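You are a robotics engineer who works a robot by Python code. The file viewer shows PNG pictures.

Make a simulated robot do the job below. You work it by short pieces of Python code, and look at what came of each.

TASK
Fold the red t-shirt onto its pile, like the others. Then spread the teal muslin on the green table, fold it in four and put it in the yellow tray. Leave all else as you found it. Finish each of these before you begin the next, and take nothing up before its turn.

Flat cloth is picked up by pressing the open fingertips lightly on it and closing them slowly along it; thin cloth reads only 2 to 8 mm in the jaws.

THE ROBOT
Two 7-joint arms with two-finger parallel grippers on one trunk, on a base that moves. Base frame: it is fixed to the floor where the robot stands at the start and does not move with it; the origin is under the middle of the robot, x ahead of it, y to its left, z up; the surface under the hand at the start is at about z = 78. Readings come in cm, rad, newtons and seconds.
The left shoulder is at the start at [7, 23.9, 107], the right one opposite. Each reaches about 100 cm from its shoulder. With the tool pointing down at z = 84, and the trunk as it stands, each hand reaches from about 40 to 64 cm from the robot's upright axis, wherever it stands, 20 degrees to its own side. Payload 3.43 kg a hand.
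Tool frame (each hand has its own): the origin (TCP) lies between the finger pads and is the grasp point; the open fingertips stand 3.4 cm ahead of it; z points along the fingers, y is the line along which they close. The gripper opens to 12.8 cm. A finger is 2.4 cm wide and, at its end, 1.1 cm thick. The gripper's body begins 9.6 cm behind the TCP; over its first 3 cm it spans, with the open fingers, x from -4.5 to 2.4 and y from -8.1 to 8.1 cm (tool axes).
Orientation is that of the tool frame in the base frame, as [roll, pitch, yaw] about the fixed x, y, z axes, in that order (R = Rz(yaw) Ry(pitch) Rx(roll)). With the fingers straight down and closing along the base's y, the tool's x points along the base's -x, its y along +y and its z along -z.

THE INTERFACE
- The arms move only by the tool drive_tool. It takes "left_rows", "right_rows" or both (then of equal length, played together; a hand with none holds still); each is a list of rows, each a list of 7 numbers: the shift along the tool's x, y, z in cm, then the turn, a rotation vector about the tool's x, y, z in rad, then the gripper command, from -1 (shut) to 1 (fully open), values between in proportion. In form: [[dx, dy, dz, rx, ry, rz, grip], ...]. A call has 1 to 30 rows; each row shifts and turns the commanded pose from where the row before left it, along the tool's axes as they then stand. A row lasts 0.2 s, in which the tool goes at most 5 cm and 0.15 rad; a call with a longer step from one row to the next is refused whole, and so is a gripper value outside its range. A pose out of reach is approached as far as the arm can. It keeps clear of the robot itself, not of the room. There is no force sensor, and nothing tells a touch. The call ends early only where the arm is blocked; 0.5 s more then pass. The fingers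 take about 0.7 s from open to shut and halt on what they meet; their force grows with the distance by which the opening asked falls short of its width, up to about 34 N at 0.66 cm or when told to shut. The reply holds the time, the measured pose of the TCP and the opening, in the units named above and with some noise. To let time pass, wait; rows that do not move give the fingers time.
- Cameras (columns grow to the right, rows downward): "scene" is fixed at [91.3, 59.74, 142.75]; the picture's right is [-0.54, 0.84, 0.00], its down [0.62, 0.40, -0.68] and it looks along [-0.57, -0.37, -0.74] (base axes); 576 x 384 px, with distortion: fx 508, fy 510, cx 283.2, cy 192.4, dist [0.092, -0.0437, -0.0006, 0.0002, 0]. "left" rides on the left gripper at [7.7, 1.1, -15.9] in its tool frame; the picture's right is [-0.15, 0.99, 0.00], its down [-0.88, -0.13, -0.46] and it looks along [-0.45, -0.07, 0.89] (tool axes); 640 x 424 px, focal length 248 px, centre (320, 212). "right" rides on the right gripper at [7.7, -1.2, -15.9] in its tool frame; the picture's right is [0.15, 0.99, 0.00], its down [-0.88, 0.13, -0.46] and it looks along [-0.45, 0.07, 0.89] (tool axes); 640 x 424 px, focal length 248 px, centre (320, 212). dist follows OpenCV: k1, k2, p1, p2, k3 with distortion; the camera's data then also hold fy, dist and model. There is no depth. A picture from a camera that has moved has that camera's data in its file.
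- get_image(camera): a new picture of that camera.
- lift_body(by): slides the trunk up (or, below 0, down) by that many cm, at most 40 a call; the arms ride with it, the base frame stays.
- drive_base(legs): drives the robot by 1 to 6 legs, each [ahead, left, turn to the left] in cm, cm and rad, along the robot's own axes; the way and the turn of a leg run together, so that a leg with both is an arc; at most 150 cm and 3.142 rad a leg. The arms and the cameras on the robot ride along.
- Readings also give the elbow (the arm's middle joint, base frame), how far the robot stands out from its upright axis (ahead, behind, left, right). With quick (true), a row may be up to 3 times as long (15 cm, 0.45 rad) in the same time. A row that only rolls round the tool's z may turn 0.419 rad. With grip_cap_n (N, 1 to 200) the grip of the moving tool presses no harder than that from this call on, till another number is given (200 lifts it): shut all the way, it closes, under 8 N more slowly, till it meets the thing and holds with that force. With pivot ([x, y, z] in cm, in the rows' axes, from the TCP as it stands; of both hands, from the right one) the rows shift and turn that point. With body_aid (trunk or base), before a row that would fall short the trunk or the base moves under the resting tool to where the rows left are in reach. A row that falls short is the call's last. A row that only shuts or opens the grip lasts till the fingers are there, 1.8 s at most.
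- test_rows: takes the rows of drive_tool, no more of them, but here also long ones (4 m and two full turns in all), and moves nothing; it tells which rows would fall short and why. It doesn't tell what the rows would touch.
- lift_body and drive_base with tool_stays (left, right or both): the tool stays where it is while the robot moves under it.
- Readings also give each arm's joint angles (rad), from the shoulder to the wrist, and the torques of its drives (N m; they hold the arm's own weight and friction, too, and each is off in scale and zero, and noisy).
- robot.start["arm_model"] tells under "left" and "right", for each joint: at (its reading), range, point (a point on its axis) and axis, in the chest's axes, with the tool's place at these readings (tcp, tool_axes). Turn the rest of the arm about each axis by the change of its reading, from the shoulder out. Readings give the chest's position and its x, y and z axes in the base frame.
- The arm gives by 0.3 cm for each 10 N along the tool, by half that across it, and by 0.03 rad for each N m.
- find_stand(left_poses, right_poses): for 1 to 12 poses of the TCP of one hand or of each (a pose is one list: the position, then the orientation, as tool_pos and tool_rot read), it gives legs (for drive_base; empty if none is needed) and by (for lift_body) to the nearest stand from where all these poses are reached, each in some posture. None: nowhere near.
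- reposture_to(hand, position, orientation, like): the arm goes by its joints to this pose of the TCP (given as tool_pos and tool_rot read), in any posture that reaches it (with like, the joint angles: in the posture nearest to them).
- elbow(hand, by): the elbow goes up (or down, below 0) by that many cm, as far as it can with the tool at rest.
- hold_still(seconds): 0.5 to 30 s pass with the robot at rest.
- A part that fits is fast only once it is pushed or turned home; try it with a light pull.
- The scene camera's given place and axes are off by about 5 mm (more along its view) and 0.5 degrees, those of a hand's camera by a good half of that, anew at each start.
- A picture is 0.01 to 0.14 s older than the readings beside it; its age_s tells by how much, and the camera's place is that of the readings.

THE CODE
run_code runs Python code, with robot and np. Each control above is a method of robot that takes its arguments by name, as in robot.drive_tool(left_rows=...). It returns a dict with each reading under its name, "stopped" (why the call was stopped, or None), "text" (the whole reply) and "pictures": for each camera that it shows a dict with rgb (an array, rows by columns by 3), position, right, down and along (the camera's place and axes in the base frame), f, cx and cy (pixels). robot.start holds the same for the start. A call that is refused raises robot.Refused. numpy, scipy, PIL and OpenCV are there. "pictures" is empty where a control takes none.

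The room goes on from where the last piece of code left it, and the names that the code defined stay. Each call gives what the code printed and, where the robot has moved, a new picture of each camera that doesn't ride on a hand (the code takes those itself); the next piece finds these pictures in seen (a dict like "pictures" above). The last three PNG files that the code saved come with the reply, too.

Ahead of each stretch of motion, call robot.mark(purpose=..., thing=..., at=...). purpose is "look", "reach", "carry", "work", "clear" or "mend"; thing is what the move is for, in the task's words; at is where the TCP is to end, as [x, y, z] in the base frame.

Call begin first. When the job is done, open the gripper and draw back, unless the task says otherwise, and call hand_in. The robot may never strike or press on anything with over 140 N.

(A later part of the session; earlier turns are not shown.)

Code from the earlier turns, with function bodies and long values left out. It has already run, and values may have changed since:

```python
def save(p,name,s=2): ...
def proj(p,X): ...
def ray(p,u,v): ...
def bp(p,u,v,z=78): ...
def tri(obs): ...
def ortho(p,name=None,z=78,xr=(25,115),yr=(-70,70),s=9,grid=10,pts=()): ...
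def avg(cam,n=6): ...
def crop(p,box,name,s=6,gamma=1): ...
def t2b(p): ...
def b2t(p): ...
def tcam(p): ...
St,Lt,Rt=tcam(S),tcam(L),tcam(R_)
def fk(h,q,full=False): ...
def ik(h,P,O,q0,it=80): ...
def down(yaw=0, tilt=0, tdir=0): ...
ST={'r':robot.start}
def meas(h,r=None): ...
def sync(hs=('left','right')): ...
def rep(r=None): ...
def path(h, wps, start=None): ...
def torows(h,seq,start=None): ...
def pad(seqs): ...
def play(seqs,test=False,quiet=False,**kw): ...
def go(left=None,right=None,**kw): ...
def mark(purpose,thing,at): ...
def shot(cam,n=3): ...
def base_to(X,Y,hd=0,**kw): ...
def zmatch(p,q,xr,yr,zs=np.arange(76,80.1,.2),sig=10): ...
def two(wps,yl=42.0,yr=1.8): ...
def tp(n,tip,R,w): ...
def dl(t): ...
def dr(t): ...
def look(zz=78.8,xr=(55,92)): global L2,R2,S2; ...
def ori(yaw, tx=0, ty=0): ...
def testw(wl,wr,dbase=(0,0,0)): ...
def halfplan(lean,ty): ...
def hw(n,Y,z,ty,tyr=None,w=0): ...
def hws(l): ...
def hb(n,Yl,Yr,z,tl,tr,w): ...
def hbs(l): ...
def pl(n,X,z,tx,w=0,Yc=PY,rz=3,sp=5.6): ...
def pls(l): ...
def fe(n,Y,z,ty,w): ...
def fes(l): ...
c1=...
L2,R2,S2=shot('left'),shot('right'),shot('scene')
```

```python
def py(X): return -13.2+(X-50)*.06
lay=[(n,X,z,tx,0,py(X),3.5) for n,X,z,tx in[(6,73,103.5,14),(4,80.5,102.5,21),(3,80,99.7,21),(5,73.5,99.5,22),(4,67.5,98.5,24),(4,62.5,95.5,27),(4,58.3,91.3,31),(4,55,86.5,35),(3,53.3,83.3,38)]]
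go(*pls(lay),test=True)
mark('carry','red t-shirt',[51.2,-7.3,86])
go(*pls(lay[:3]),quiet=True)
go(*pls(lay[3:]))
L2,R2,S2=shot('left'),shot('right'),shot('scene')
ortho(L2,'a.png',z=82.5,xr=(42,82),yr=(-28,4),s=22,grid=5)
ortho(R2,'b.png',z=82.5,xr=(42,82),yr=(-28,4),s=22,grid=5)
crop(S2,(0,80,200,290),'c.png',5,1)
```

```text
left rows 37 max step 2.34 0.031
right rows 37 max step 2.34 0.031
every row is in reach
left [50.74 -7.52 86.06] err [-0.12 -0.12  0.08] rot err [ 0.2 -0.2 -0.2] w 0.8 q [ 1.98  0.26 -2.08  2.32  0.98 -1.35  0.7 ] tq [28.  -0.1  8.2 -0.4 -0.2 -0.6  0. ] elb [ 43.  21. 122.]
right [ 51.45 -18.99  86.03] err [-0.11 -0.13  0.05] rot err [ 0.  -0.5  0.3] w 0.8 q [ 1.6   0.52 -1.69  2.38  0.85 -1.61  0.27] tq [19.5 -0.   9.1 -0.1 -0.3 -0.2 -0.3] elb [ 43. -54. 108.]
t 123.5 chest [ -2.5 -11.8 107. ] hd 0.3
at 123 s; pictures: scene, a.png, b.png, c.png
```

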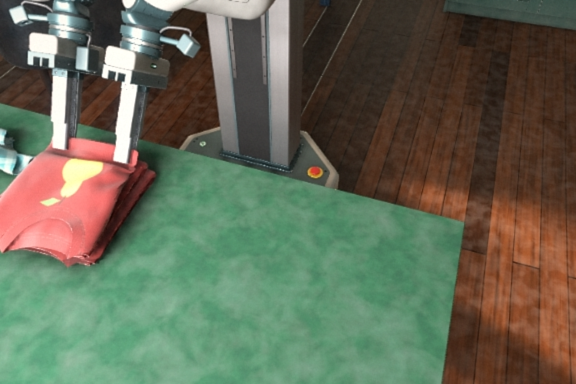

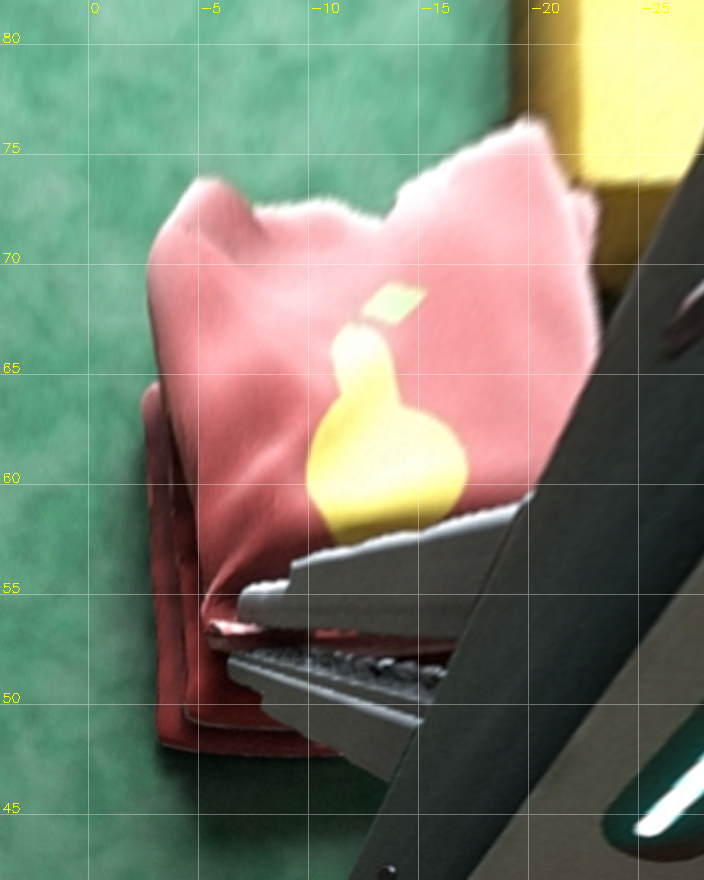

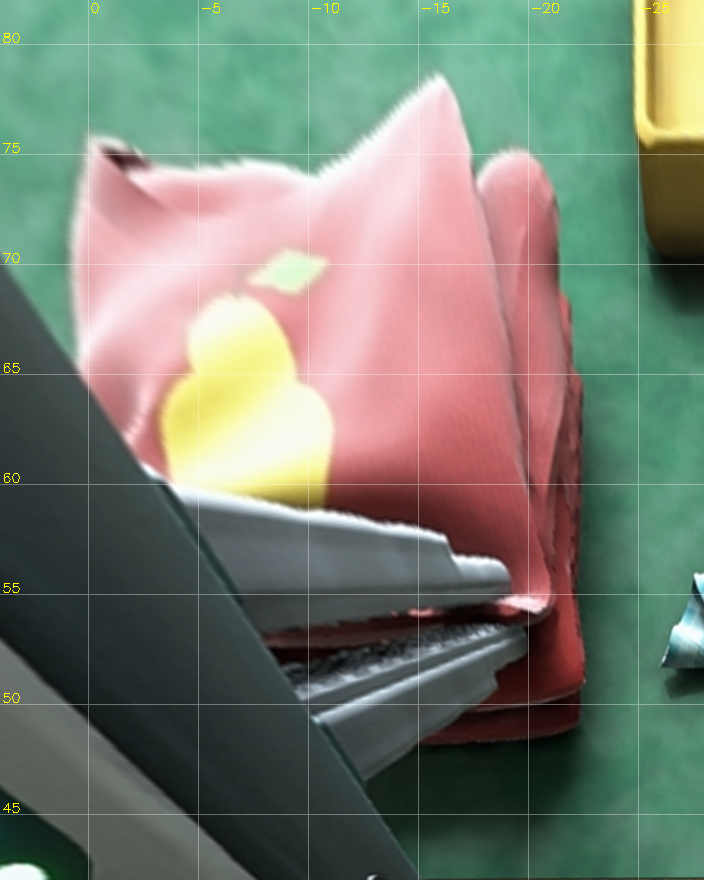

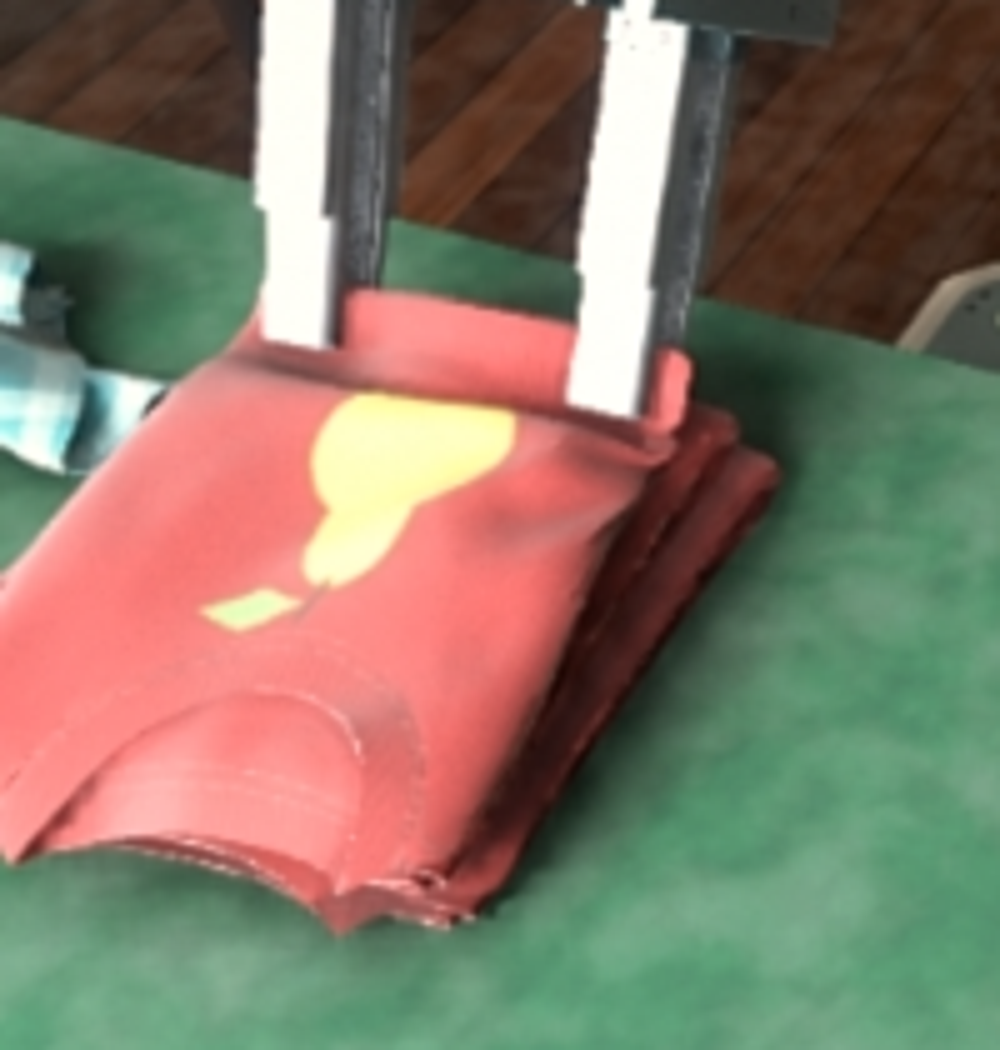

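```python
def oo(p,X,Y,z): return (p,*proj(p,[X,Y,z]))
print('collar L',tri([oo(L2,73.9,-5.3,82.5),oo(R2,75.8,-.2,82.5),(S2,67.6,259)]))
print('collar R',tri([oo(L2,76.6,-20,82.5),oo(R2,78.6,-16,82.5),(S2,3,252.4)]))
print('leaf',tri([oo(L2,68.3,-13.8,82.5),oo(R2,69.7,-9,82.5),(S2,50,202)]))
print('pear top',tri([oo(L2,67.2,-12.2,82.5),oo(R2,68.6,-6.7,82.5),(S2,64.5,197)]))
crop(L2,(240,100,460,260),'a.png',5,1.2);crop(R2,(180,100,400,260),'b.png',5,1.2)
```

```text
collar L (array([72.48852806, -4.17217664, 83.68043028]), [array([ 5.1, -7.6]), array([ 2.3, -7.4]), array([ 2.4, -5.2])])
collar R (array([ 74.37011806, -16.81903256,  83.13145267]), [array([ -0.7, -12.2]), array([10.9,  3.8]), array([-16.5, -10.7])])
leaf (array([ 65.66870179, -12.09156361,  84.55359014]), [array([ 3.8, -1.5]), array([ 3. , -2.7]), array([ 1.2, -1.3])])
pear top (array([ 64.27360325, -10.48829393,  84.82618589]), [array([ 4. , -1.4]), array([ 3.1, -2.6]), array([ 1.1, -1.3])])
at 123 s; pictures: a.png, b.png
```

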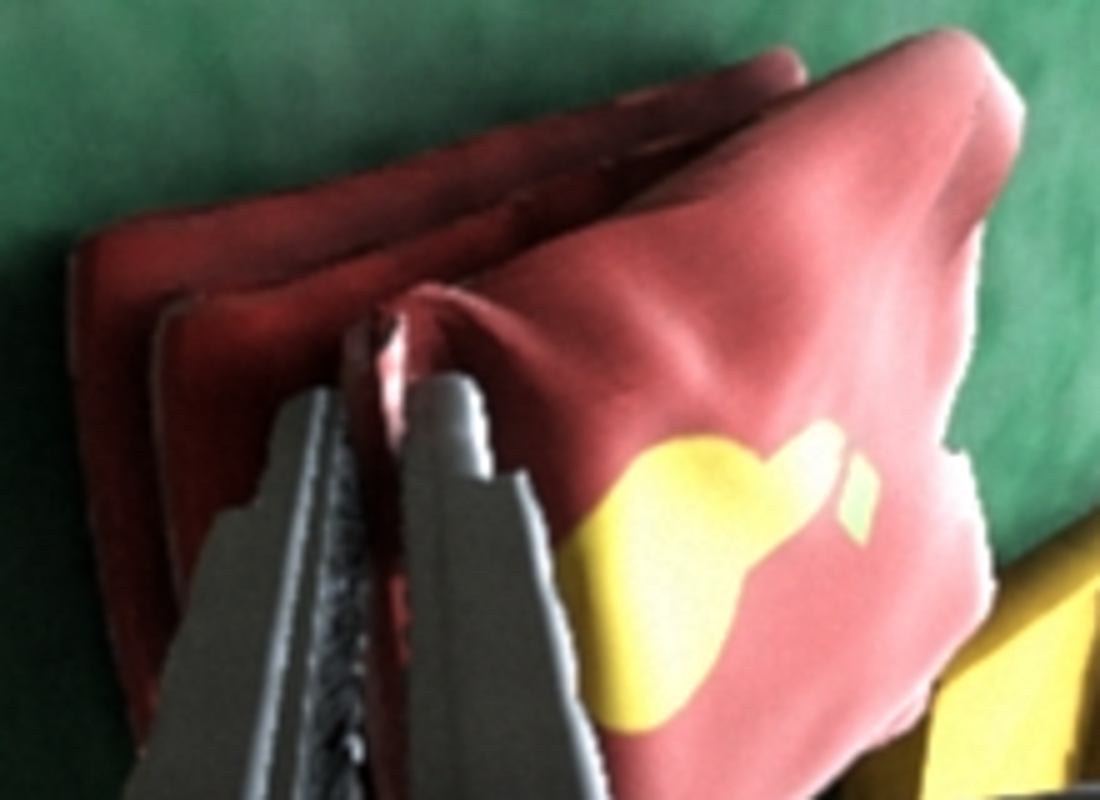

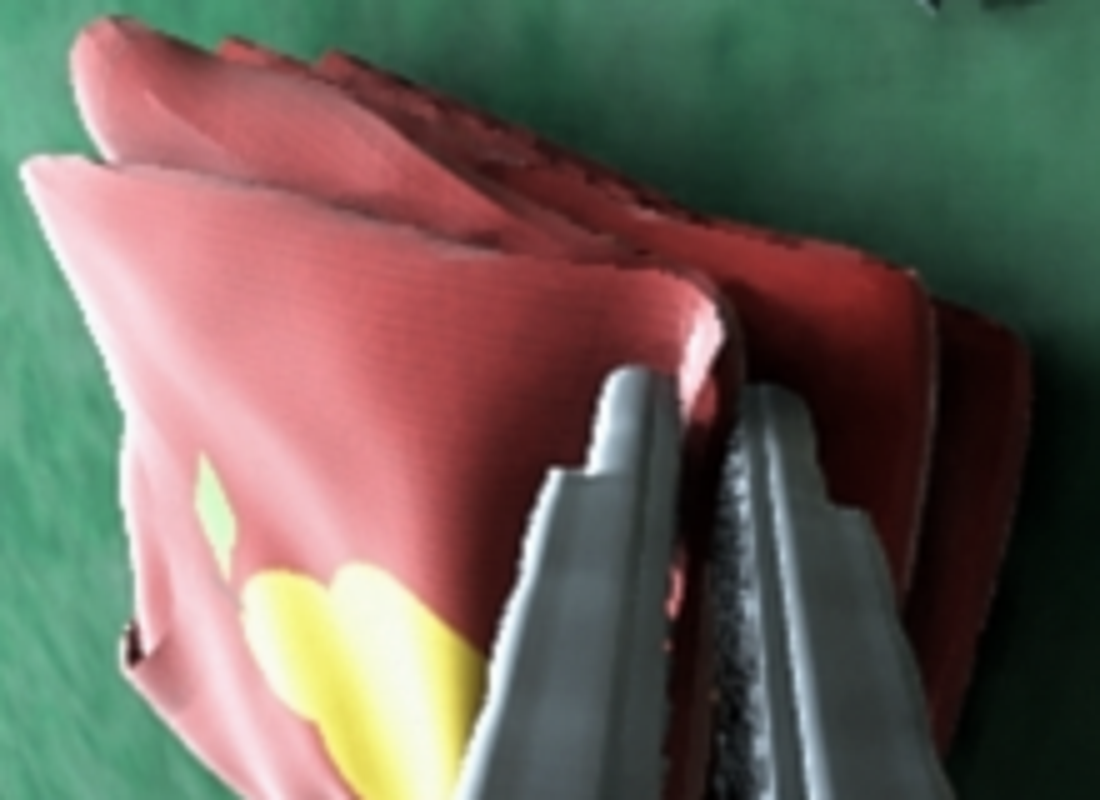

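```python
rel=[(3,52.6,82.9,37,0,-13.6,3),(4,51.5,82.8,25,3.2,-13.6,3),(5,48.0,82.7,22,3.4,-13.7,3),(3,47.3,86.5,20,3.4,-13.7,3)]
go(*pls(rel),test=True)
mark('clear','red t-shirt',[46,-8,90])
go(*pls(rel))
S2=shot('scene'); crop(S2,(0,80,200,290),'c.png',5,1)
L2,R2=shot('left'),shot('right')
crop(L2,(240,80,520,280),'a.png',4,1.2);crop(R2,(120,80,400,280),'b.png',4,1.2)
```

```text
left rows 15 max step 1.78 0.052
right rows 15 max step 1.78 0.052
every row is in reach
left [45.77 -8.1  89.75] err [-0.06 -0.1   0.06] rot err [ 0.2  0.1 -0.2] w 3.32 q [ 2.08  0.32 -1.96  2.27  1.45 -1.19  0.44] tq [29.4  0.  10.  -2.  -0.4 -0.3 -0. ] elb [ 41.  23. 126.]
right [ 46.38 -19.62  89.67] err [-0.06 -0.1  -0.02] rot err [-0.  0.  0.] w 3.36 q [ 1.7   0.54 -1.55  2.34  1.36 -1.57  0.19] tq [21.8 -1.1  9.4 -2.5 -0.2 -0.1 -0.2] elb [ 42. -55. 112.]
t 127.0 chest [ -2.4 -11.8 106.9] hd 0.3
at 127 s; pictures: scene, c.png, a.png, b.png
```

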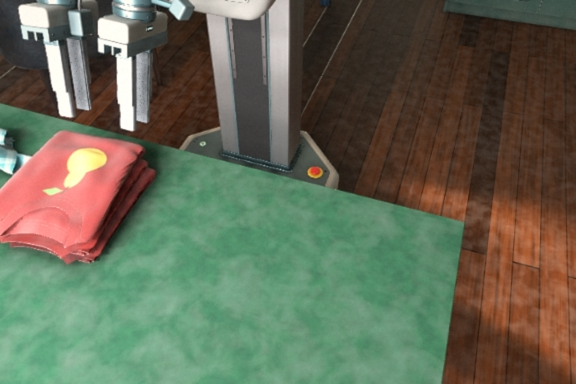

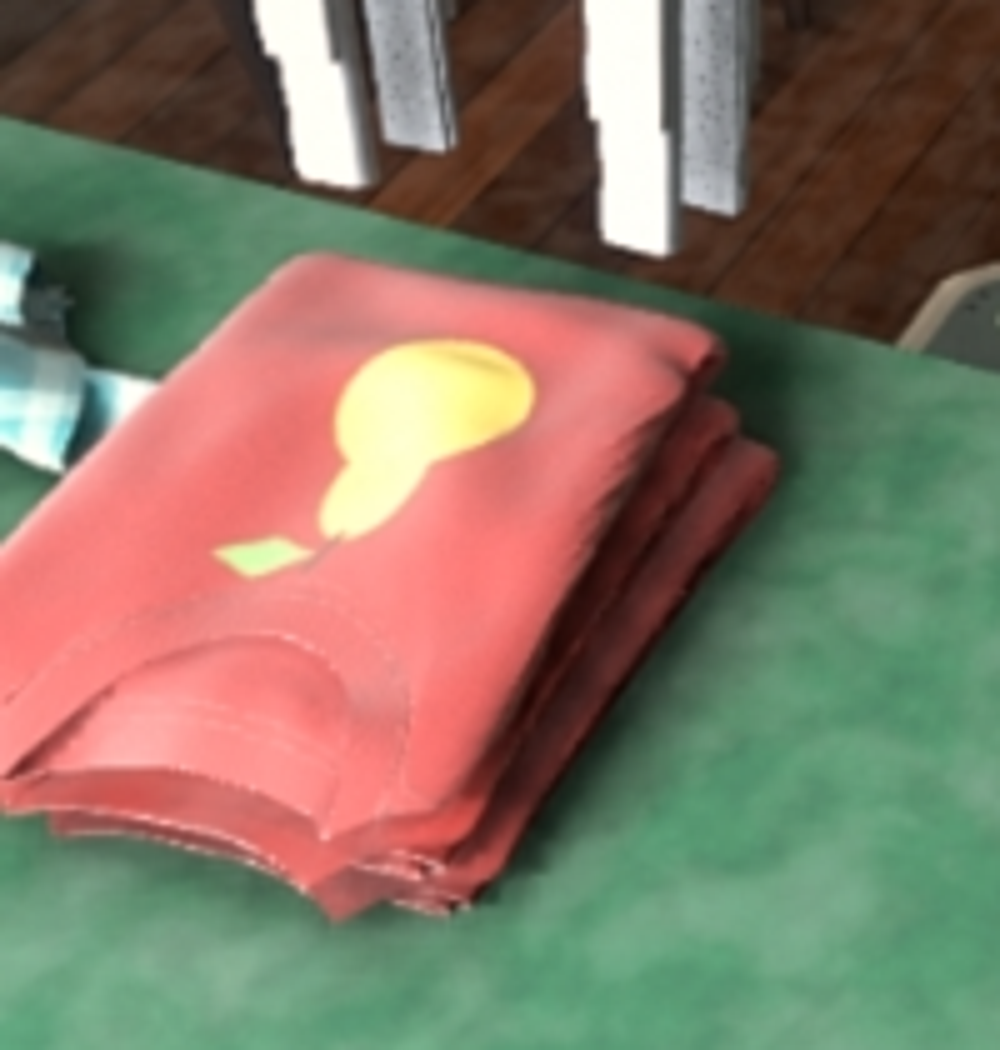

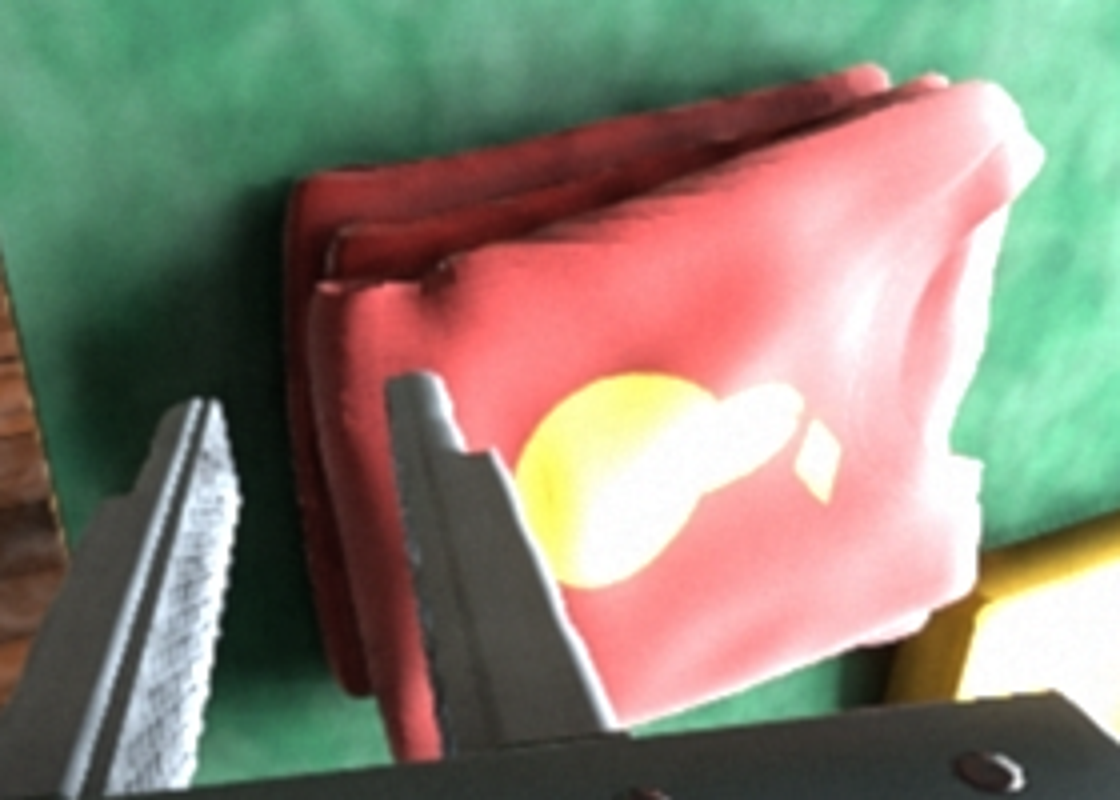

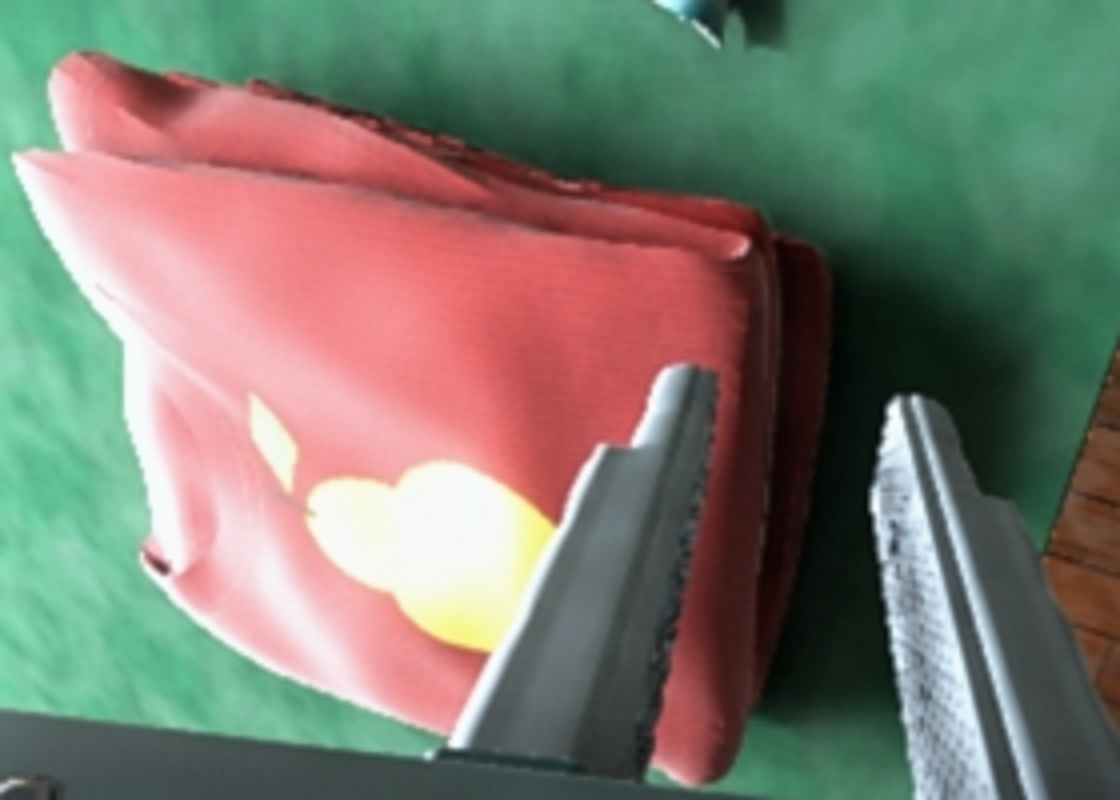

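```python
def cl(x,y): return (L2,240+x/4,80+y/4)
def cr(x,y): return (R2,120+x/4,80+y/4)
def cs(x,y): return (S2,x/5,80+y/5)
print('leaf tip',tri([cl(829,503),cr(250,394),cs(213,553)]))
print('pear top',tri([cl(802,400),cr(305,512),cs(335,538)]))
print('pear waist R',tri([cl(703,493),cr(393,490),cs(347,463)]))
print('pear waist L',tri([cl(718,400),cr(390,595),cs(430,462)]))
print('near L corner',tri([cl(318,288),cr(700,785),cs(722,352)]))
print('near R corner',tri([cr(745,250),cs(305,255)]))
print('collar L',tri([cl(1043,155),cr(140,555),cs(328,840)]))
ortho(S2,'a.png',z=83.5,xr=(45,80),yr=(-28,4),s=25,grid=5)
```

```text
leaf tip (array([ 64.09262314, -14.76303865,  84.5360096 ]), [array([ 3.2, -2.1]), array([ 2.5, -2.5]), array([ 0.4, -1.6])])
pear top (array([ 62.46869962, -11.35463121,  84.57395543]), [array([3.9, 0.2]), array([ 2.3, -1.8]), array([ 1.6, -0.4])])
pear waist R (array([ 59.35662484, -13.31046124,  84.47024216]), [array([ 3.3, -1.7]), array([ 2.1, -2.8]), array([ 1. , -1.5])])
pear waist L (array([ 58.95905342, -10.23739305,  85.17270611]), [array([ 4.2, -1.2]), array([ 2.3, -2.8]), array([ 1.4, -1.3])])
near L corner (array([49.13597628, -5.95088157, 83.07862072]), [array([ 7.2, -2.2]), array([ 3.3, -3.7]), array([ 2.2, -2.6])])
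near R corner (array([ 50.6160653 , -21.95943458,  83.15656866]), [array([-0. , -0.1]), array([ 0., -0.])])
collar L (array([71.40896348, -5.75121733, 83.28586915]), [array([ 4.4, -2.7]), array([ 2.4, -2.6]), array([ 0.5, -1.5])])
at 127 s; pictures: a.png
```

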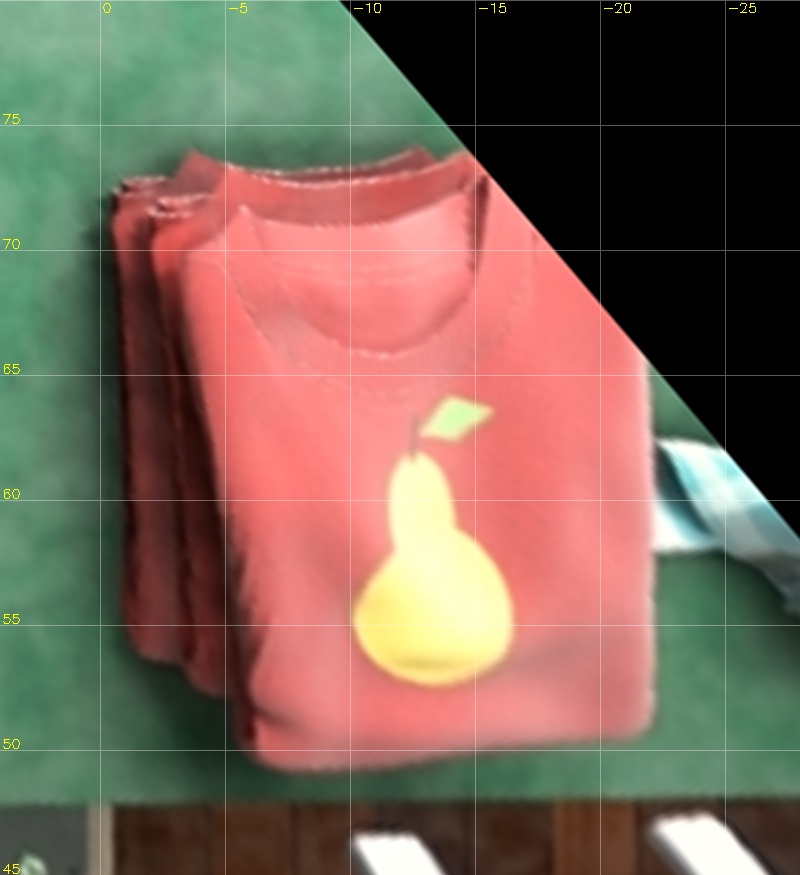

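```python
mark('work','red t-shirt',[59.8,-11,86.3])
OP=ori(-90,0,0)
wl=[tp(4,[54,-9.5,88.5],ori(-90,8,-1),3.4),tp(3,[59.8,-11,86.3],OP,3.4),tp(4,[59.8,-11,82.9],OP,3.4),(2,None,None,None)]
wr=[tp(4,[51,-25,92],ori(90,10,1),4),tp(8,[57,-37,98],ori(90),5)]
go(wl,wr,test=True)
go(wl,wr)
mark('clear','red t-shirt',[58,-6,100])
go([tp(3,[59.8,-11,87],OP,3.4),tp(5,[57,-6,97],OP,5)])
L2,R2,S2=shot('left'),shot('right'),shot('scene')
crop(S2,(0,80,200,290),'c.png',4,1); save(R2,'b.png'); ortho(R2,'a.png',z=79.5,xr=(40,104),yr=(-56,-10),s=16,grid=5)
```

```text
left rows 13 max step 2.8 0.055
right rows 13 max step 2.35 0.046
every row is in reach
left [ 59.7  -11.21  86.67] err [-0.1  -0.21  0.37] rot err [ 0.1 -0.1  0.1] w 3.32 q [ 1.86  0.22 -1.91  1.53  1.87 -1.31 -0.35] tq [32.7 -0.6  9.2 -1.7 -0.2  0.4  0. ] elb [ 45.  19. 118.]
right [ 56.89 -37.2  101.34] err [-0.11 -0.2  -0.06] rot err [ 0.1 -0.2  0.2] w 4.96 q [ 1.84  0.76 -1.47  1.72  1.81 -1.82 -0.57] tq [22.6 -3.  10.5 -2.2  0.   0.  -0.2] elb [ 36. -63. 116.]
t 130.2 chest [ -2.5 -11.8 106.9] hd 0.3
left [ 56.9   -6.16 100.44] err [-0.1  -0.16  0.04] rot err [ 0.  -0.2  0.2] w 5.04 q [ 2.07  0.34 -1.83  1.61  2.03 -1.48 -0.39] tq [35.  -0.6 10.6 -3.2  0.1 -0.2 -0. ] elb [ 41.  24. 126.]
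right [ 56.95 -37.13 101.37] err [-0.05 -0.13 -0.03] rot err [ 0.1 -0.2  0.2] w 4.96 q [ 1.84  0.76 -1.47  1.72  1.81 -1.82 -0.57] tq [21.8 -3.8 10.6 -2.9 -0.   0.1 -0.3] elb [ 36. -63. 116.]
t 132.7 chest [ -2.4 -11.8 106.9] hd 0.3
at 133 s; pictures: scene, c.png, b.png, a.png
```

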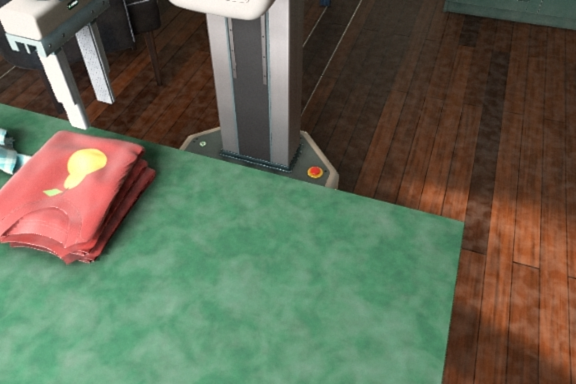

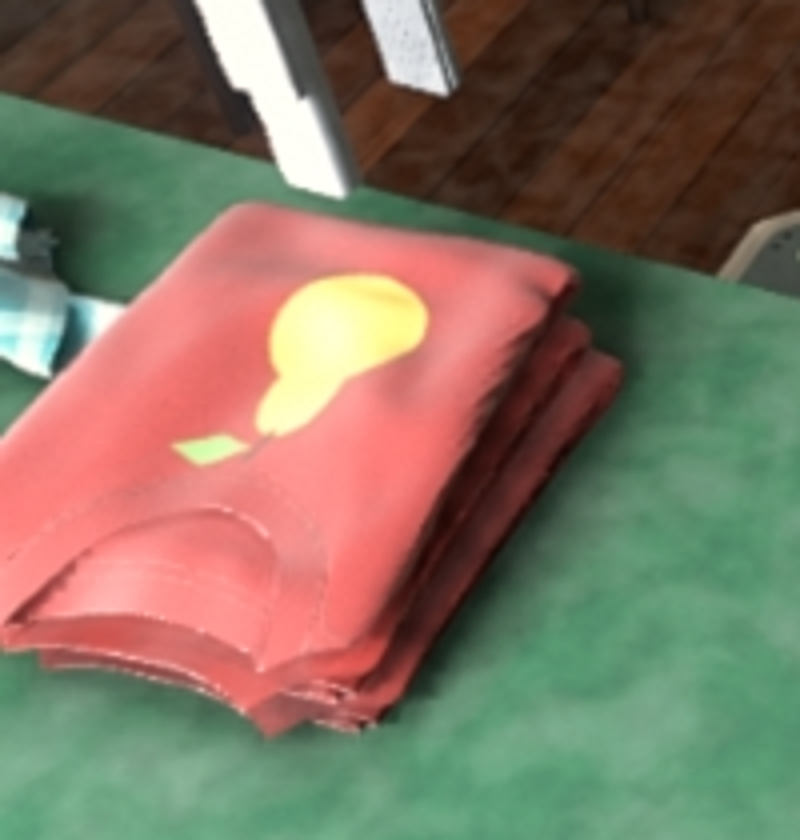

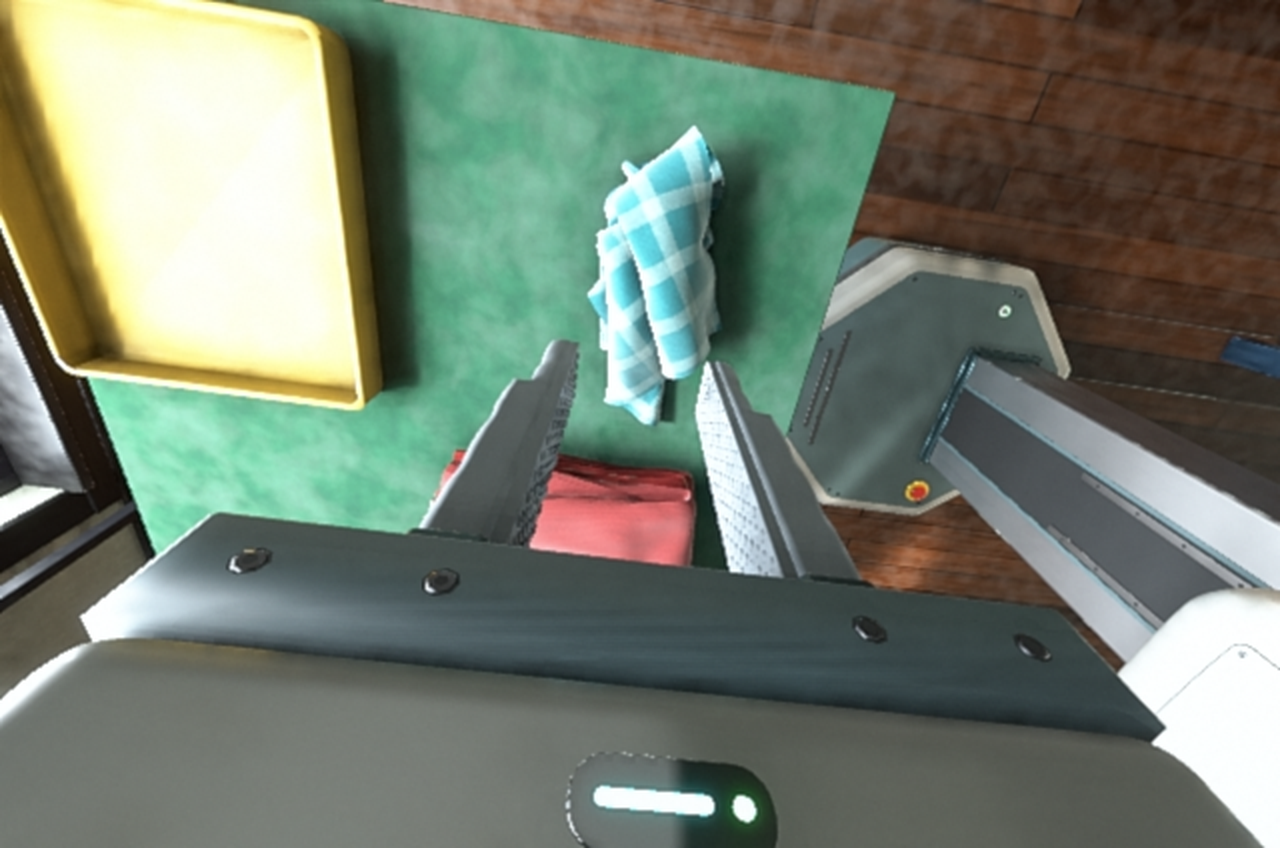

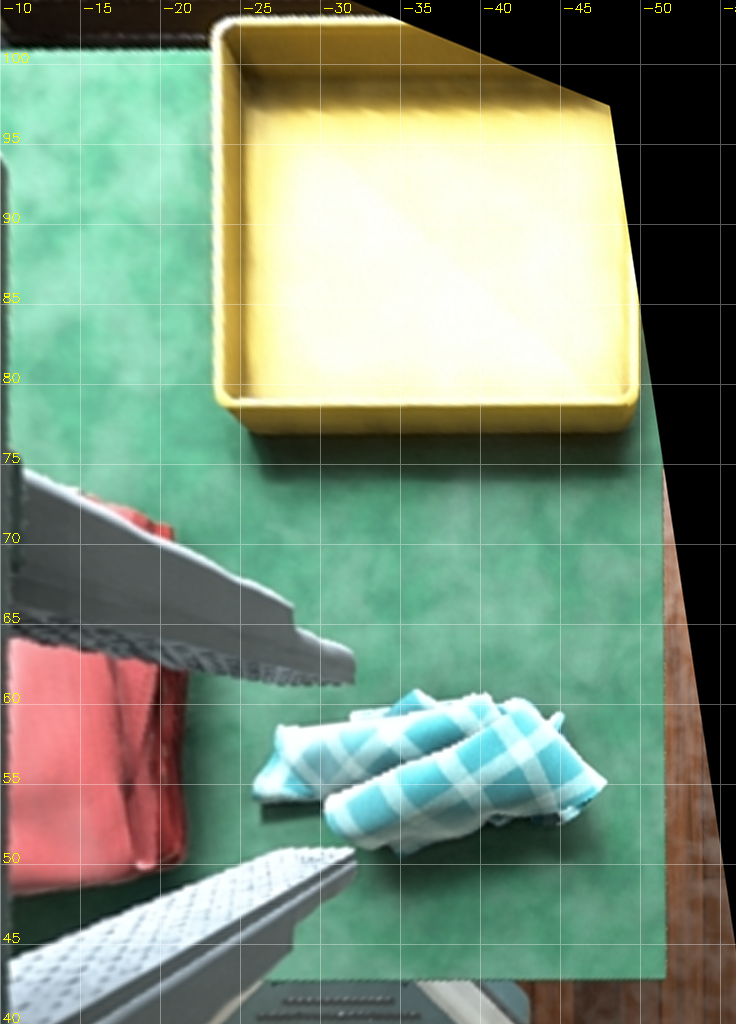

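```python
R3=shot('right',10)
crop(R3,(275,50,385,225),'a.png',7,1.5)
crop(St,(0,115,60,190),'b.png',10,1.3)
crop(Rt,(40,180,170,275),'c.png',8,.6)
```

```text
at 133 s; pictures: a.png, b.png, c.png
```

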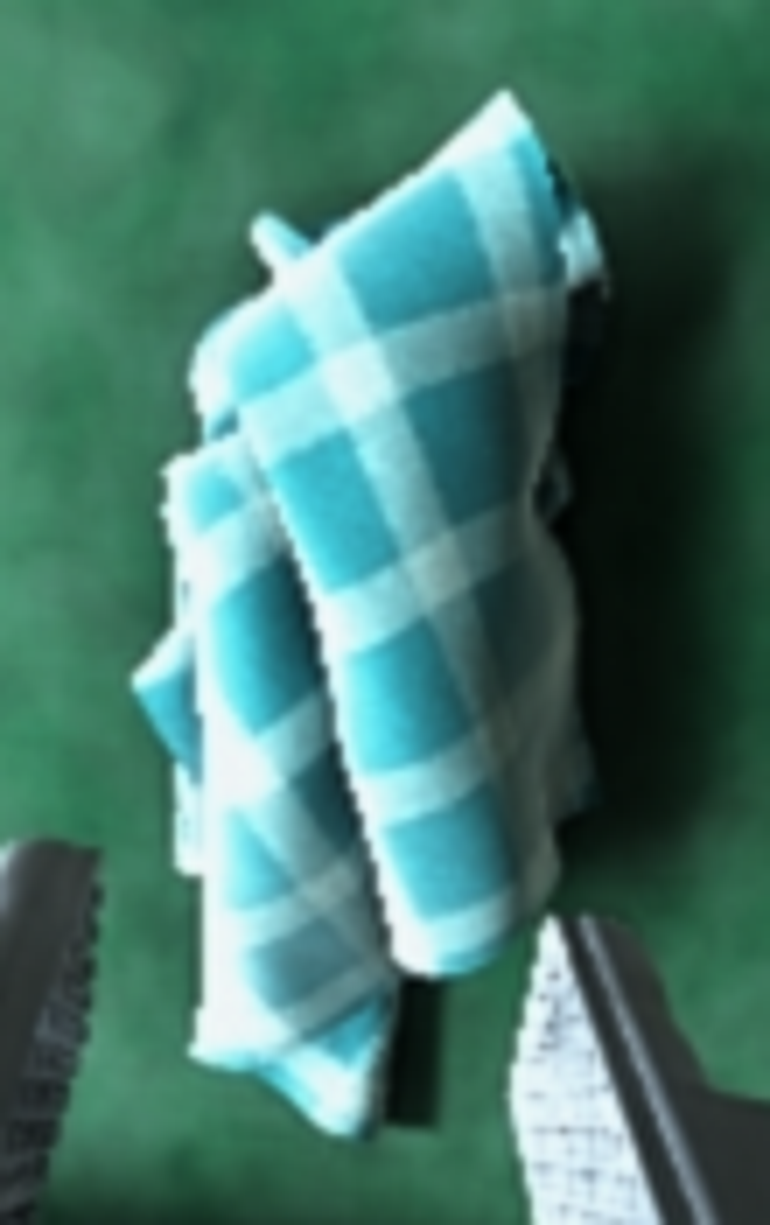

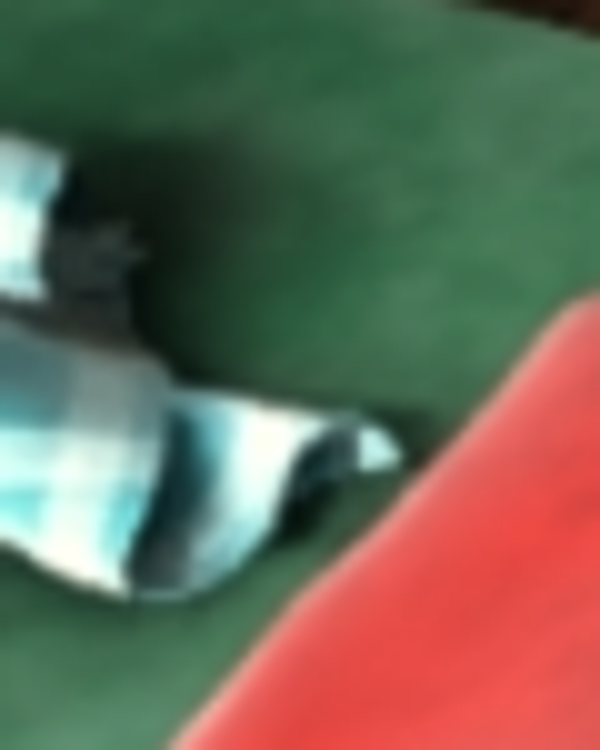

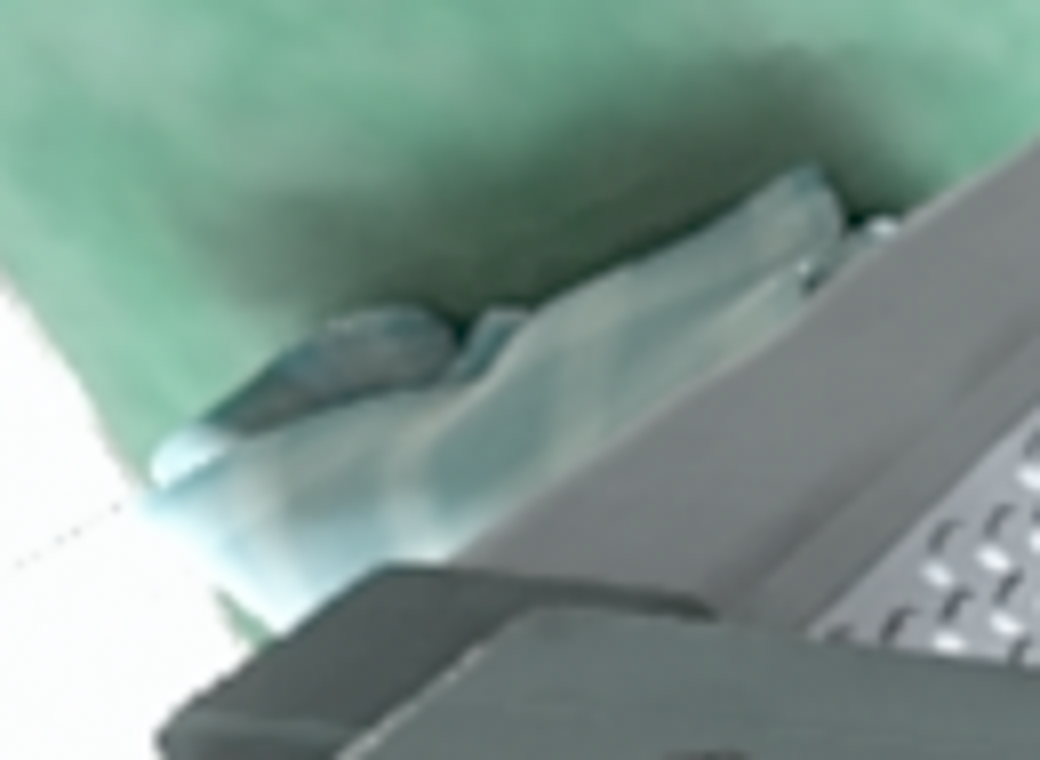

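```python
def c3(x,y): return (R3,275+x/7,50+y/7)
print('C1',tri([c3(505,92),(Rt,40+140/8,180+510/8)]))
print('low',tri([c3(600,270),(Rt,40+390/8,180+310/8)]))
print('near tip',tri([c3(595,795),(Rt,40+810/8,180+168/8)]))
mark('reach','teal muslin',[55,-47,90])
go(right=[tp(7,[55,-47.5,86.5],ori(90),5)])
R4=shot('right',8)
crop(R4,(240,110,400,290),'a.png',6,1.3)
ortho(R4,'b.png',z=80.5,xr=(47,65),yr=(-52,-30),s=40,grid=2)
ortho(R3,'c.png',z=80.5,xr=(47,65),yr=(-52,-30),s=40,grid=2)
```

```text
C1 (array([ 55.0122378 , -47.83226678,  81.38158087]), [array([ 1.6, -0.7]), array([1.4, 0.8])])
low (array([ 52.52794951, -45.16036923,  77.66006351]), [array([-1.3,  0.5]), array([-1.1, -0.8])])
near tip (array([ 50.05276045, -34.71177619,  78.1864186 ]), [array([ 0.6, -0.2]), array([0.6, 0.5])])
left [ 56.91  -6.19 100.43] err [-0.09 -0.19  0.03] rot err [ 0.1 -0.2  0.2] w 5.04 q [ 2.07  0.34 -1.83  1.61  2.03 -1.48 -0.39] tq [34.2 -0.1 11.2 -3.  -0.  -0.1  0. ] elb [ 41.  24. 126.]
right [ 54.96 -47.57  89.83] err [-0.04 -0.07 -0.07] rot err [ 0.1 -0.2  0.2] w 4.96 q [ 1.67  1.02 -1.52  1.84  1.65 -1.68 -0.74] tq [19.  -2.1 10.8 -0.8 -0.  -0.1 -0.2] elb [ 30. -70. 110.]
t 134.6 chest [ -2.4 -11.9 106.9] hd 0.3
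at 135 s; pictures: scene, a.png, b.png, c.png
```

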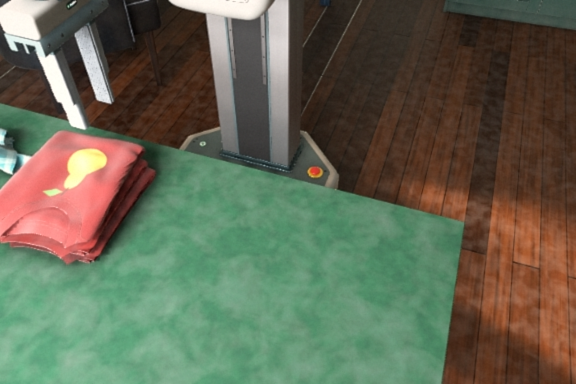

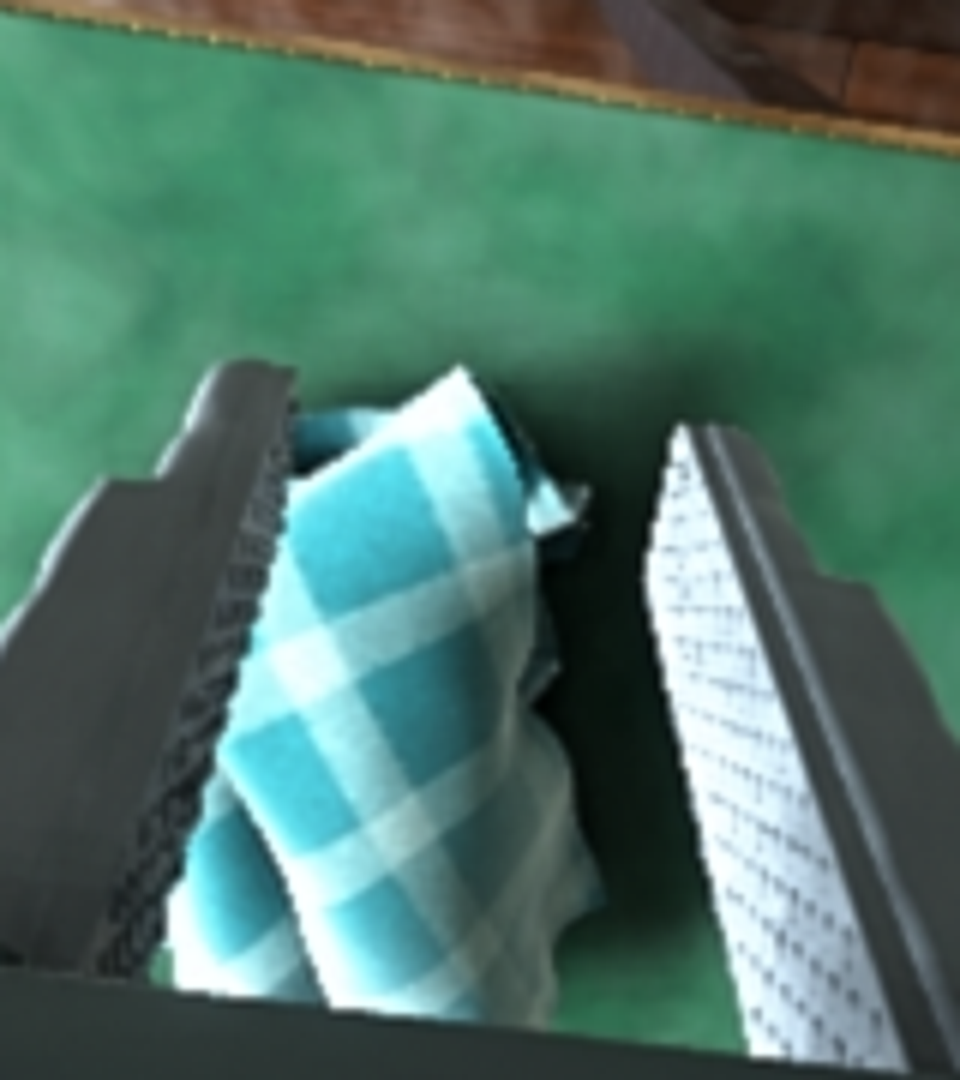

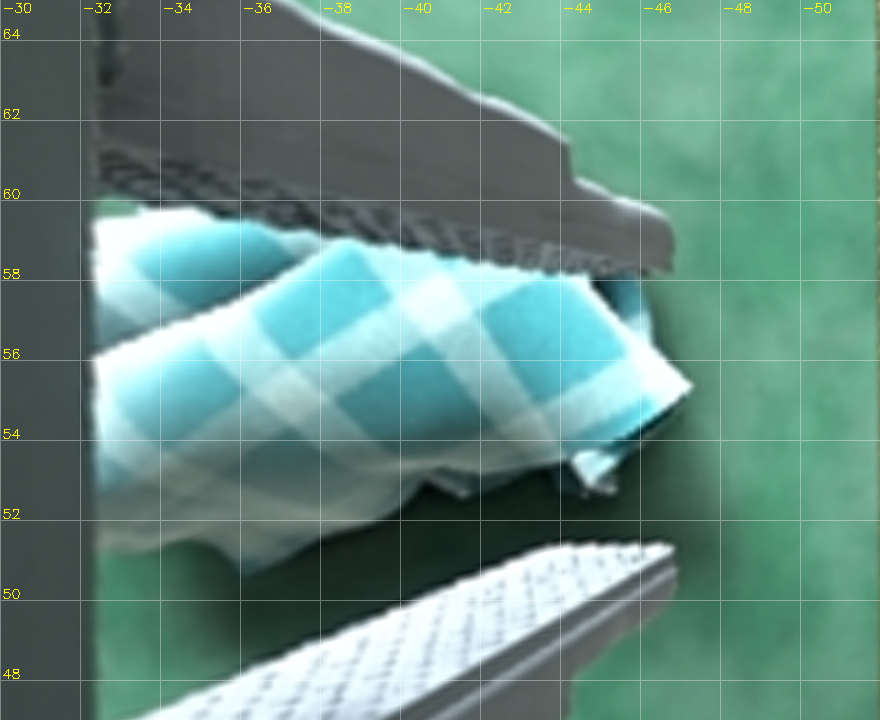

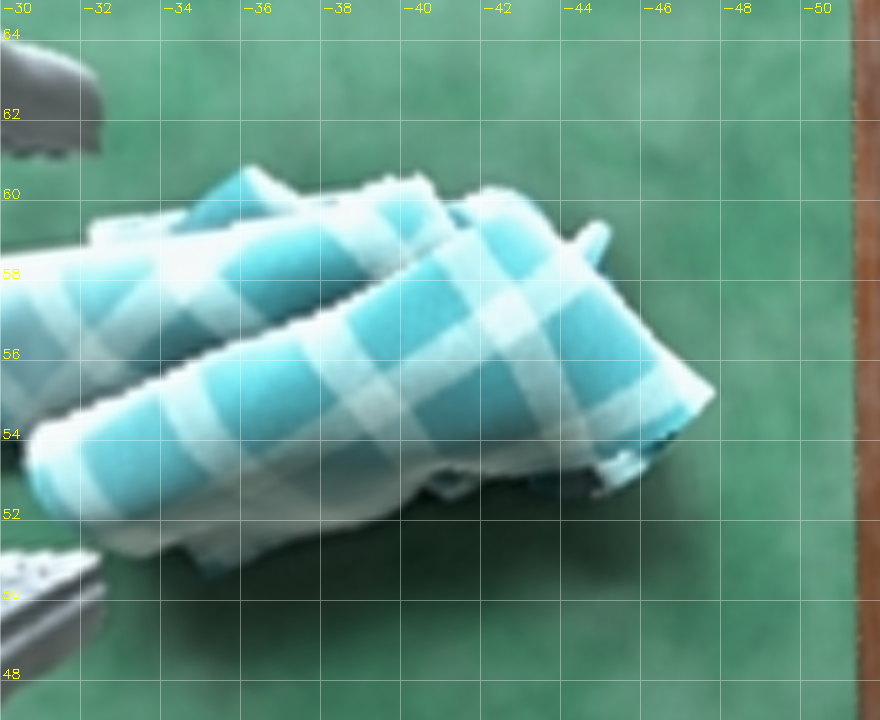

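```python
def c4(x,y): return (R4,240+x/6,110+y/6)
print('C1',tri([c3(505,92),c4(462,365)]), tri([c3(505,92),c4(462,365),(Rt,40+140/8,180+510/8)]))
print('sq corner',tri([c3(462,168),c4(408,445)]))
print('sq corner2',tri([c3(497,298),c4(455,558)]))
print('cross',tri([c3(355,378),c4(312,675)]))
print('low white',tri([c3(572,285),c4(532,535)]))
print('low tip',tri([c3(607,290),c4(588,490)]))
```

```text
C1 (array([ 55.26590984, -47.70015129,  81.82027115]), [array([-0.3, -0.1]), array([0.4, 0.1])]) (array([ 55.09534844, -47.72638639,  81.49089191]), [array([0.9, 0.1]), array([ 2.1, -0.9]), array([1.7, 1.7])])
sq corner (array([ 55.90658649, -46.42202587,  82.53481771]), [array([-0.8, -0.3]), array([1. , 0.3])])
sq corner2 (array([ 54.86987582, -44.49471308,  82.52179764]), [array([-0.6, -0.2]), array([0.7, 0.2])])
cross (array([ 57.1126186 , -42.90049004,  84.35663644]), [array([0.4, 0.1]), array([-0.5, -0.2])])
low white (array([ 53.54791649, -44.90196018,  82.02359369]), [array([-0.8, -0.2]), array([1. , 0.2])])
low tip (array([ 52.47029449, -44.91189792,  79.56747085]), [array([-0.3, -0.1]), array([0.4, 0.1])])
at 135 s; pictures: none, as the robot has not moved
```

```python
mark('reach','teal muslin',[55.4,-46.4,84.2])
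go(right=[tp(5,[55.4,-46.4,80.8],ori(90),5.4),tp(7,[55.4,-46.4,80.8],ori(90),0),(2,None,None,0)])
R4=shot('right',2); crop(R4,(240,110,400,290),'a.png',5,1.3)
mark('carry','teal muslin',[55,-40,105])
if ST['r']['right_grip_width']>.03:
    go(right=[tp(8,[55.4,-42,95],ori(90),0)])
    R4=shot('right',2); crop(R4,(160,60,480,300),'b.png',3,1.3)
```

```text
left [ 56.91  -6.2  100.43] err [-0.09 -0.2   0.03] rot err [ 0.1 -0.2  0.2] w 5.04 q [ 2.07  0.34 -1.83  1.61  2.03 -1.48 -0.39] tq [34.2 -0.3 11.2 -2.6  0.  -0.   0. ] elb [ 41.  24. 126.]
right [ 55.39 -46.53  84.08] err [-0.01 -0.13 -0.12] rot err [0.1 0.1 0.3] w 0.28 q [ 1.57  1.   -1.55  1.85  1.58 -1.59 -0.72] tq [20.   0.2 10.3 -1.   0.1  0.1 -0.1] elb [ 30. -70. 107.]
t 138.8 chest [ -2.4 -11.9 106.9] hd 0.3
left [ 56.91  -6.19 100.44] err [-0.09 -0.19  0.04] rot err [ 0.1 -0.2  0.2] w 5.04 q [ 2.07  0.34 -1.83  1.61  2.03 -1.48 -0.39] tq [34.3 -0.4 11.2 -2.8  0.  -0.1 -0. ] elb [ 41.  24. 126.]
right [ 55.31 -42.14  98.33] err [-0.09 -0.14 -0.07] rot err [-0.   0.1  0.2] w 0.28 q [ 1.8   0.89 -1.48  1.8   1.78 -1.8  -0.63] tq [21.2 -2.9 10.8 -2.9  0.2 -0.1 -0.2] elb [ 33. -67. 114.]
t 140.9 chest [ -2.4 -11.8 106.9] hd 0.3
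at 142 s; pictures: scene, a.png, b.png
```

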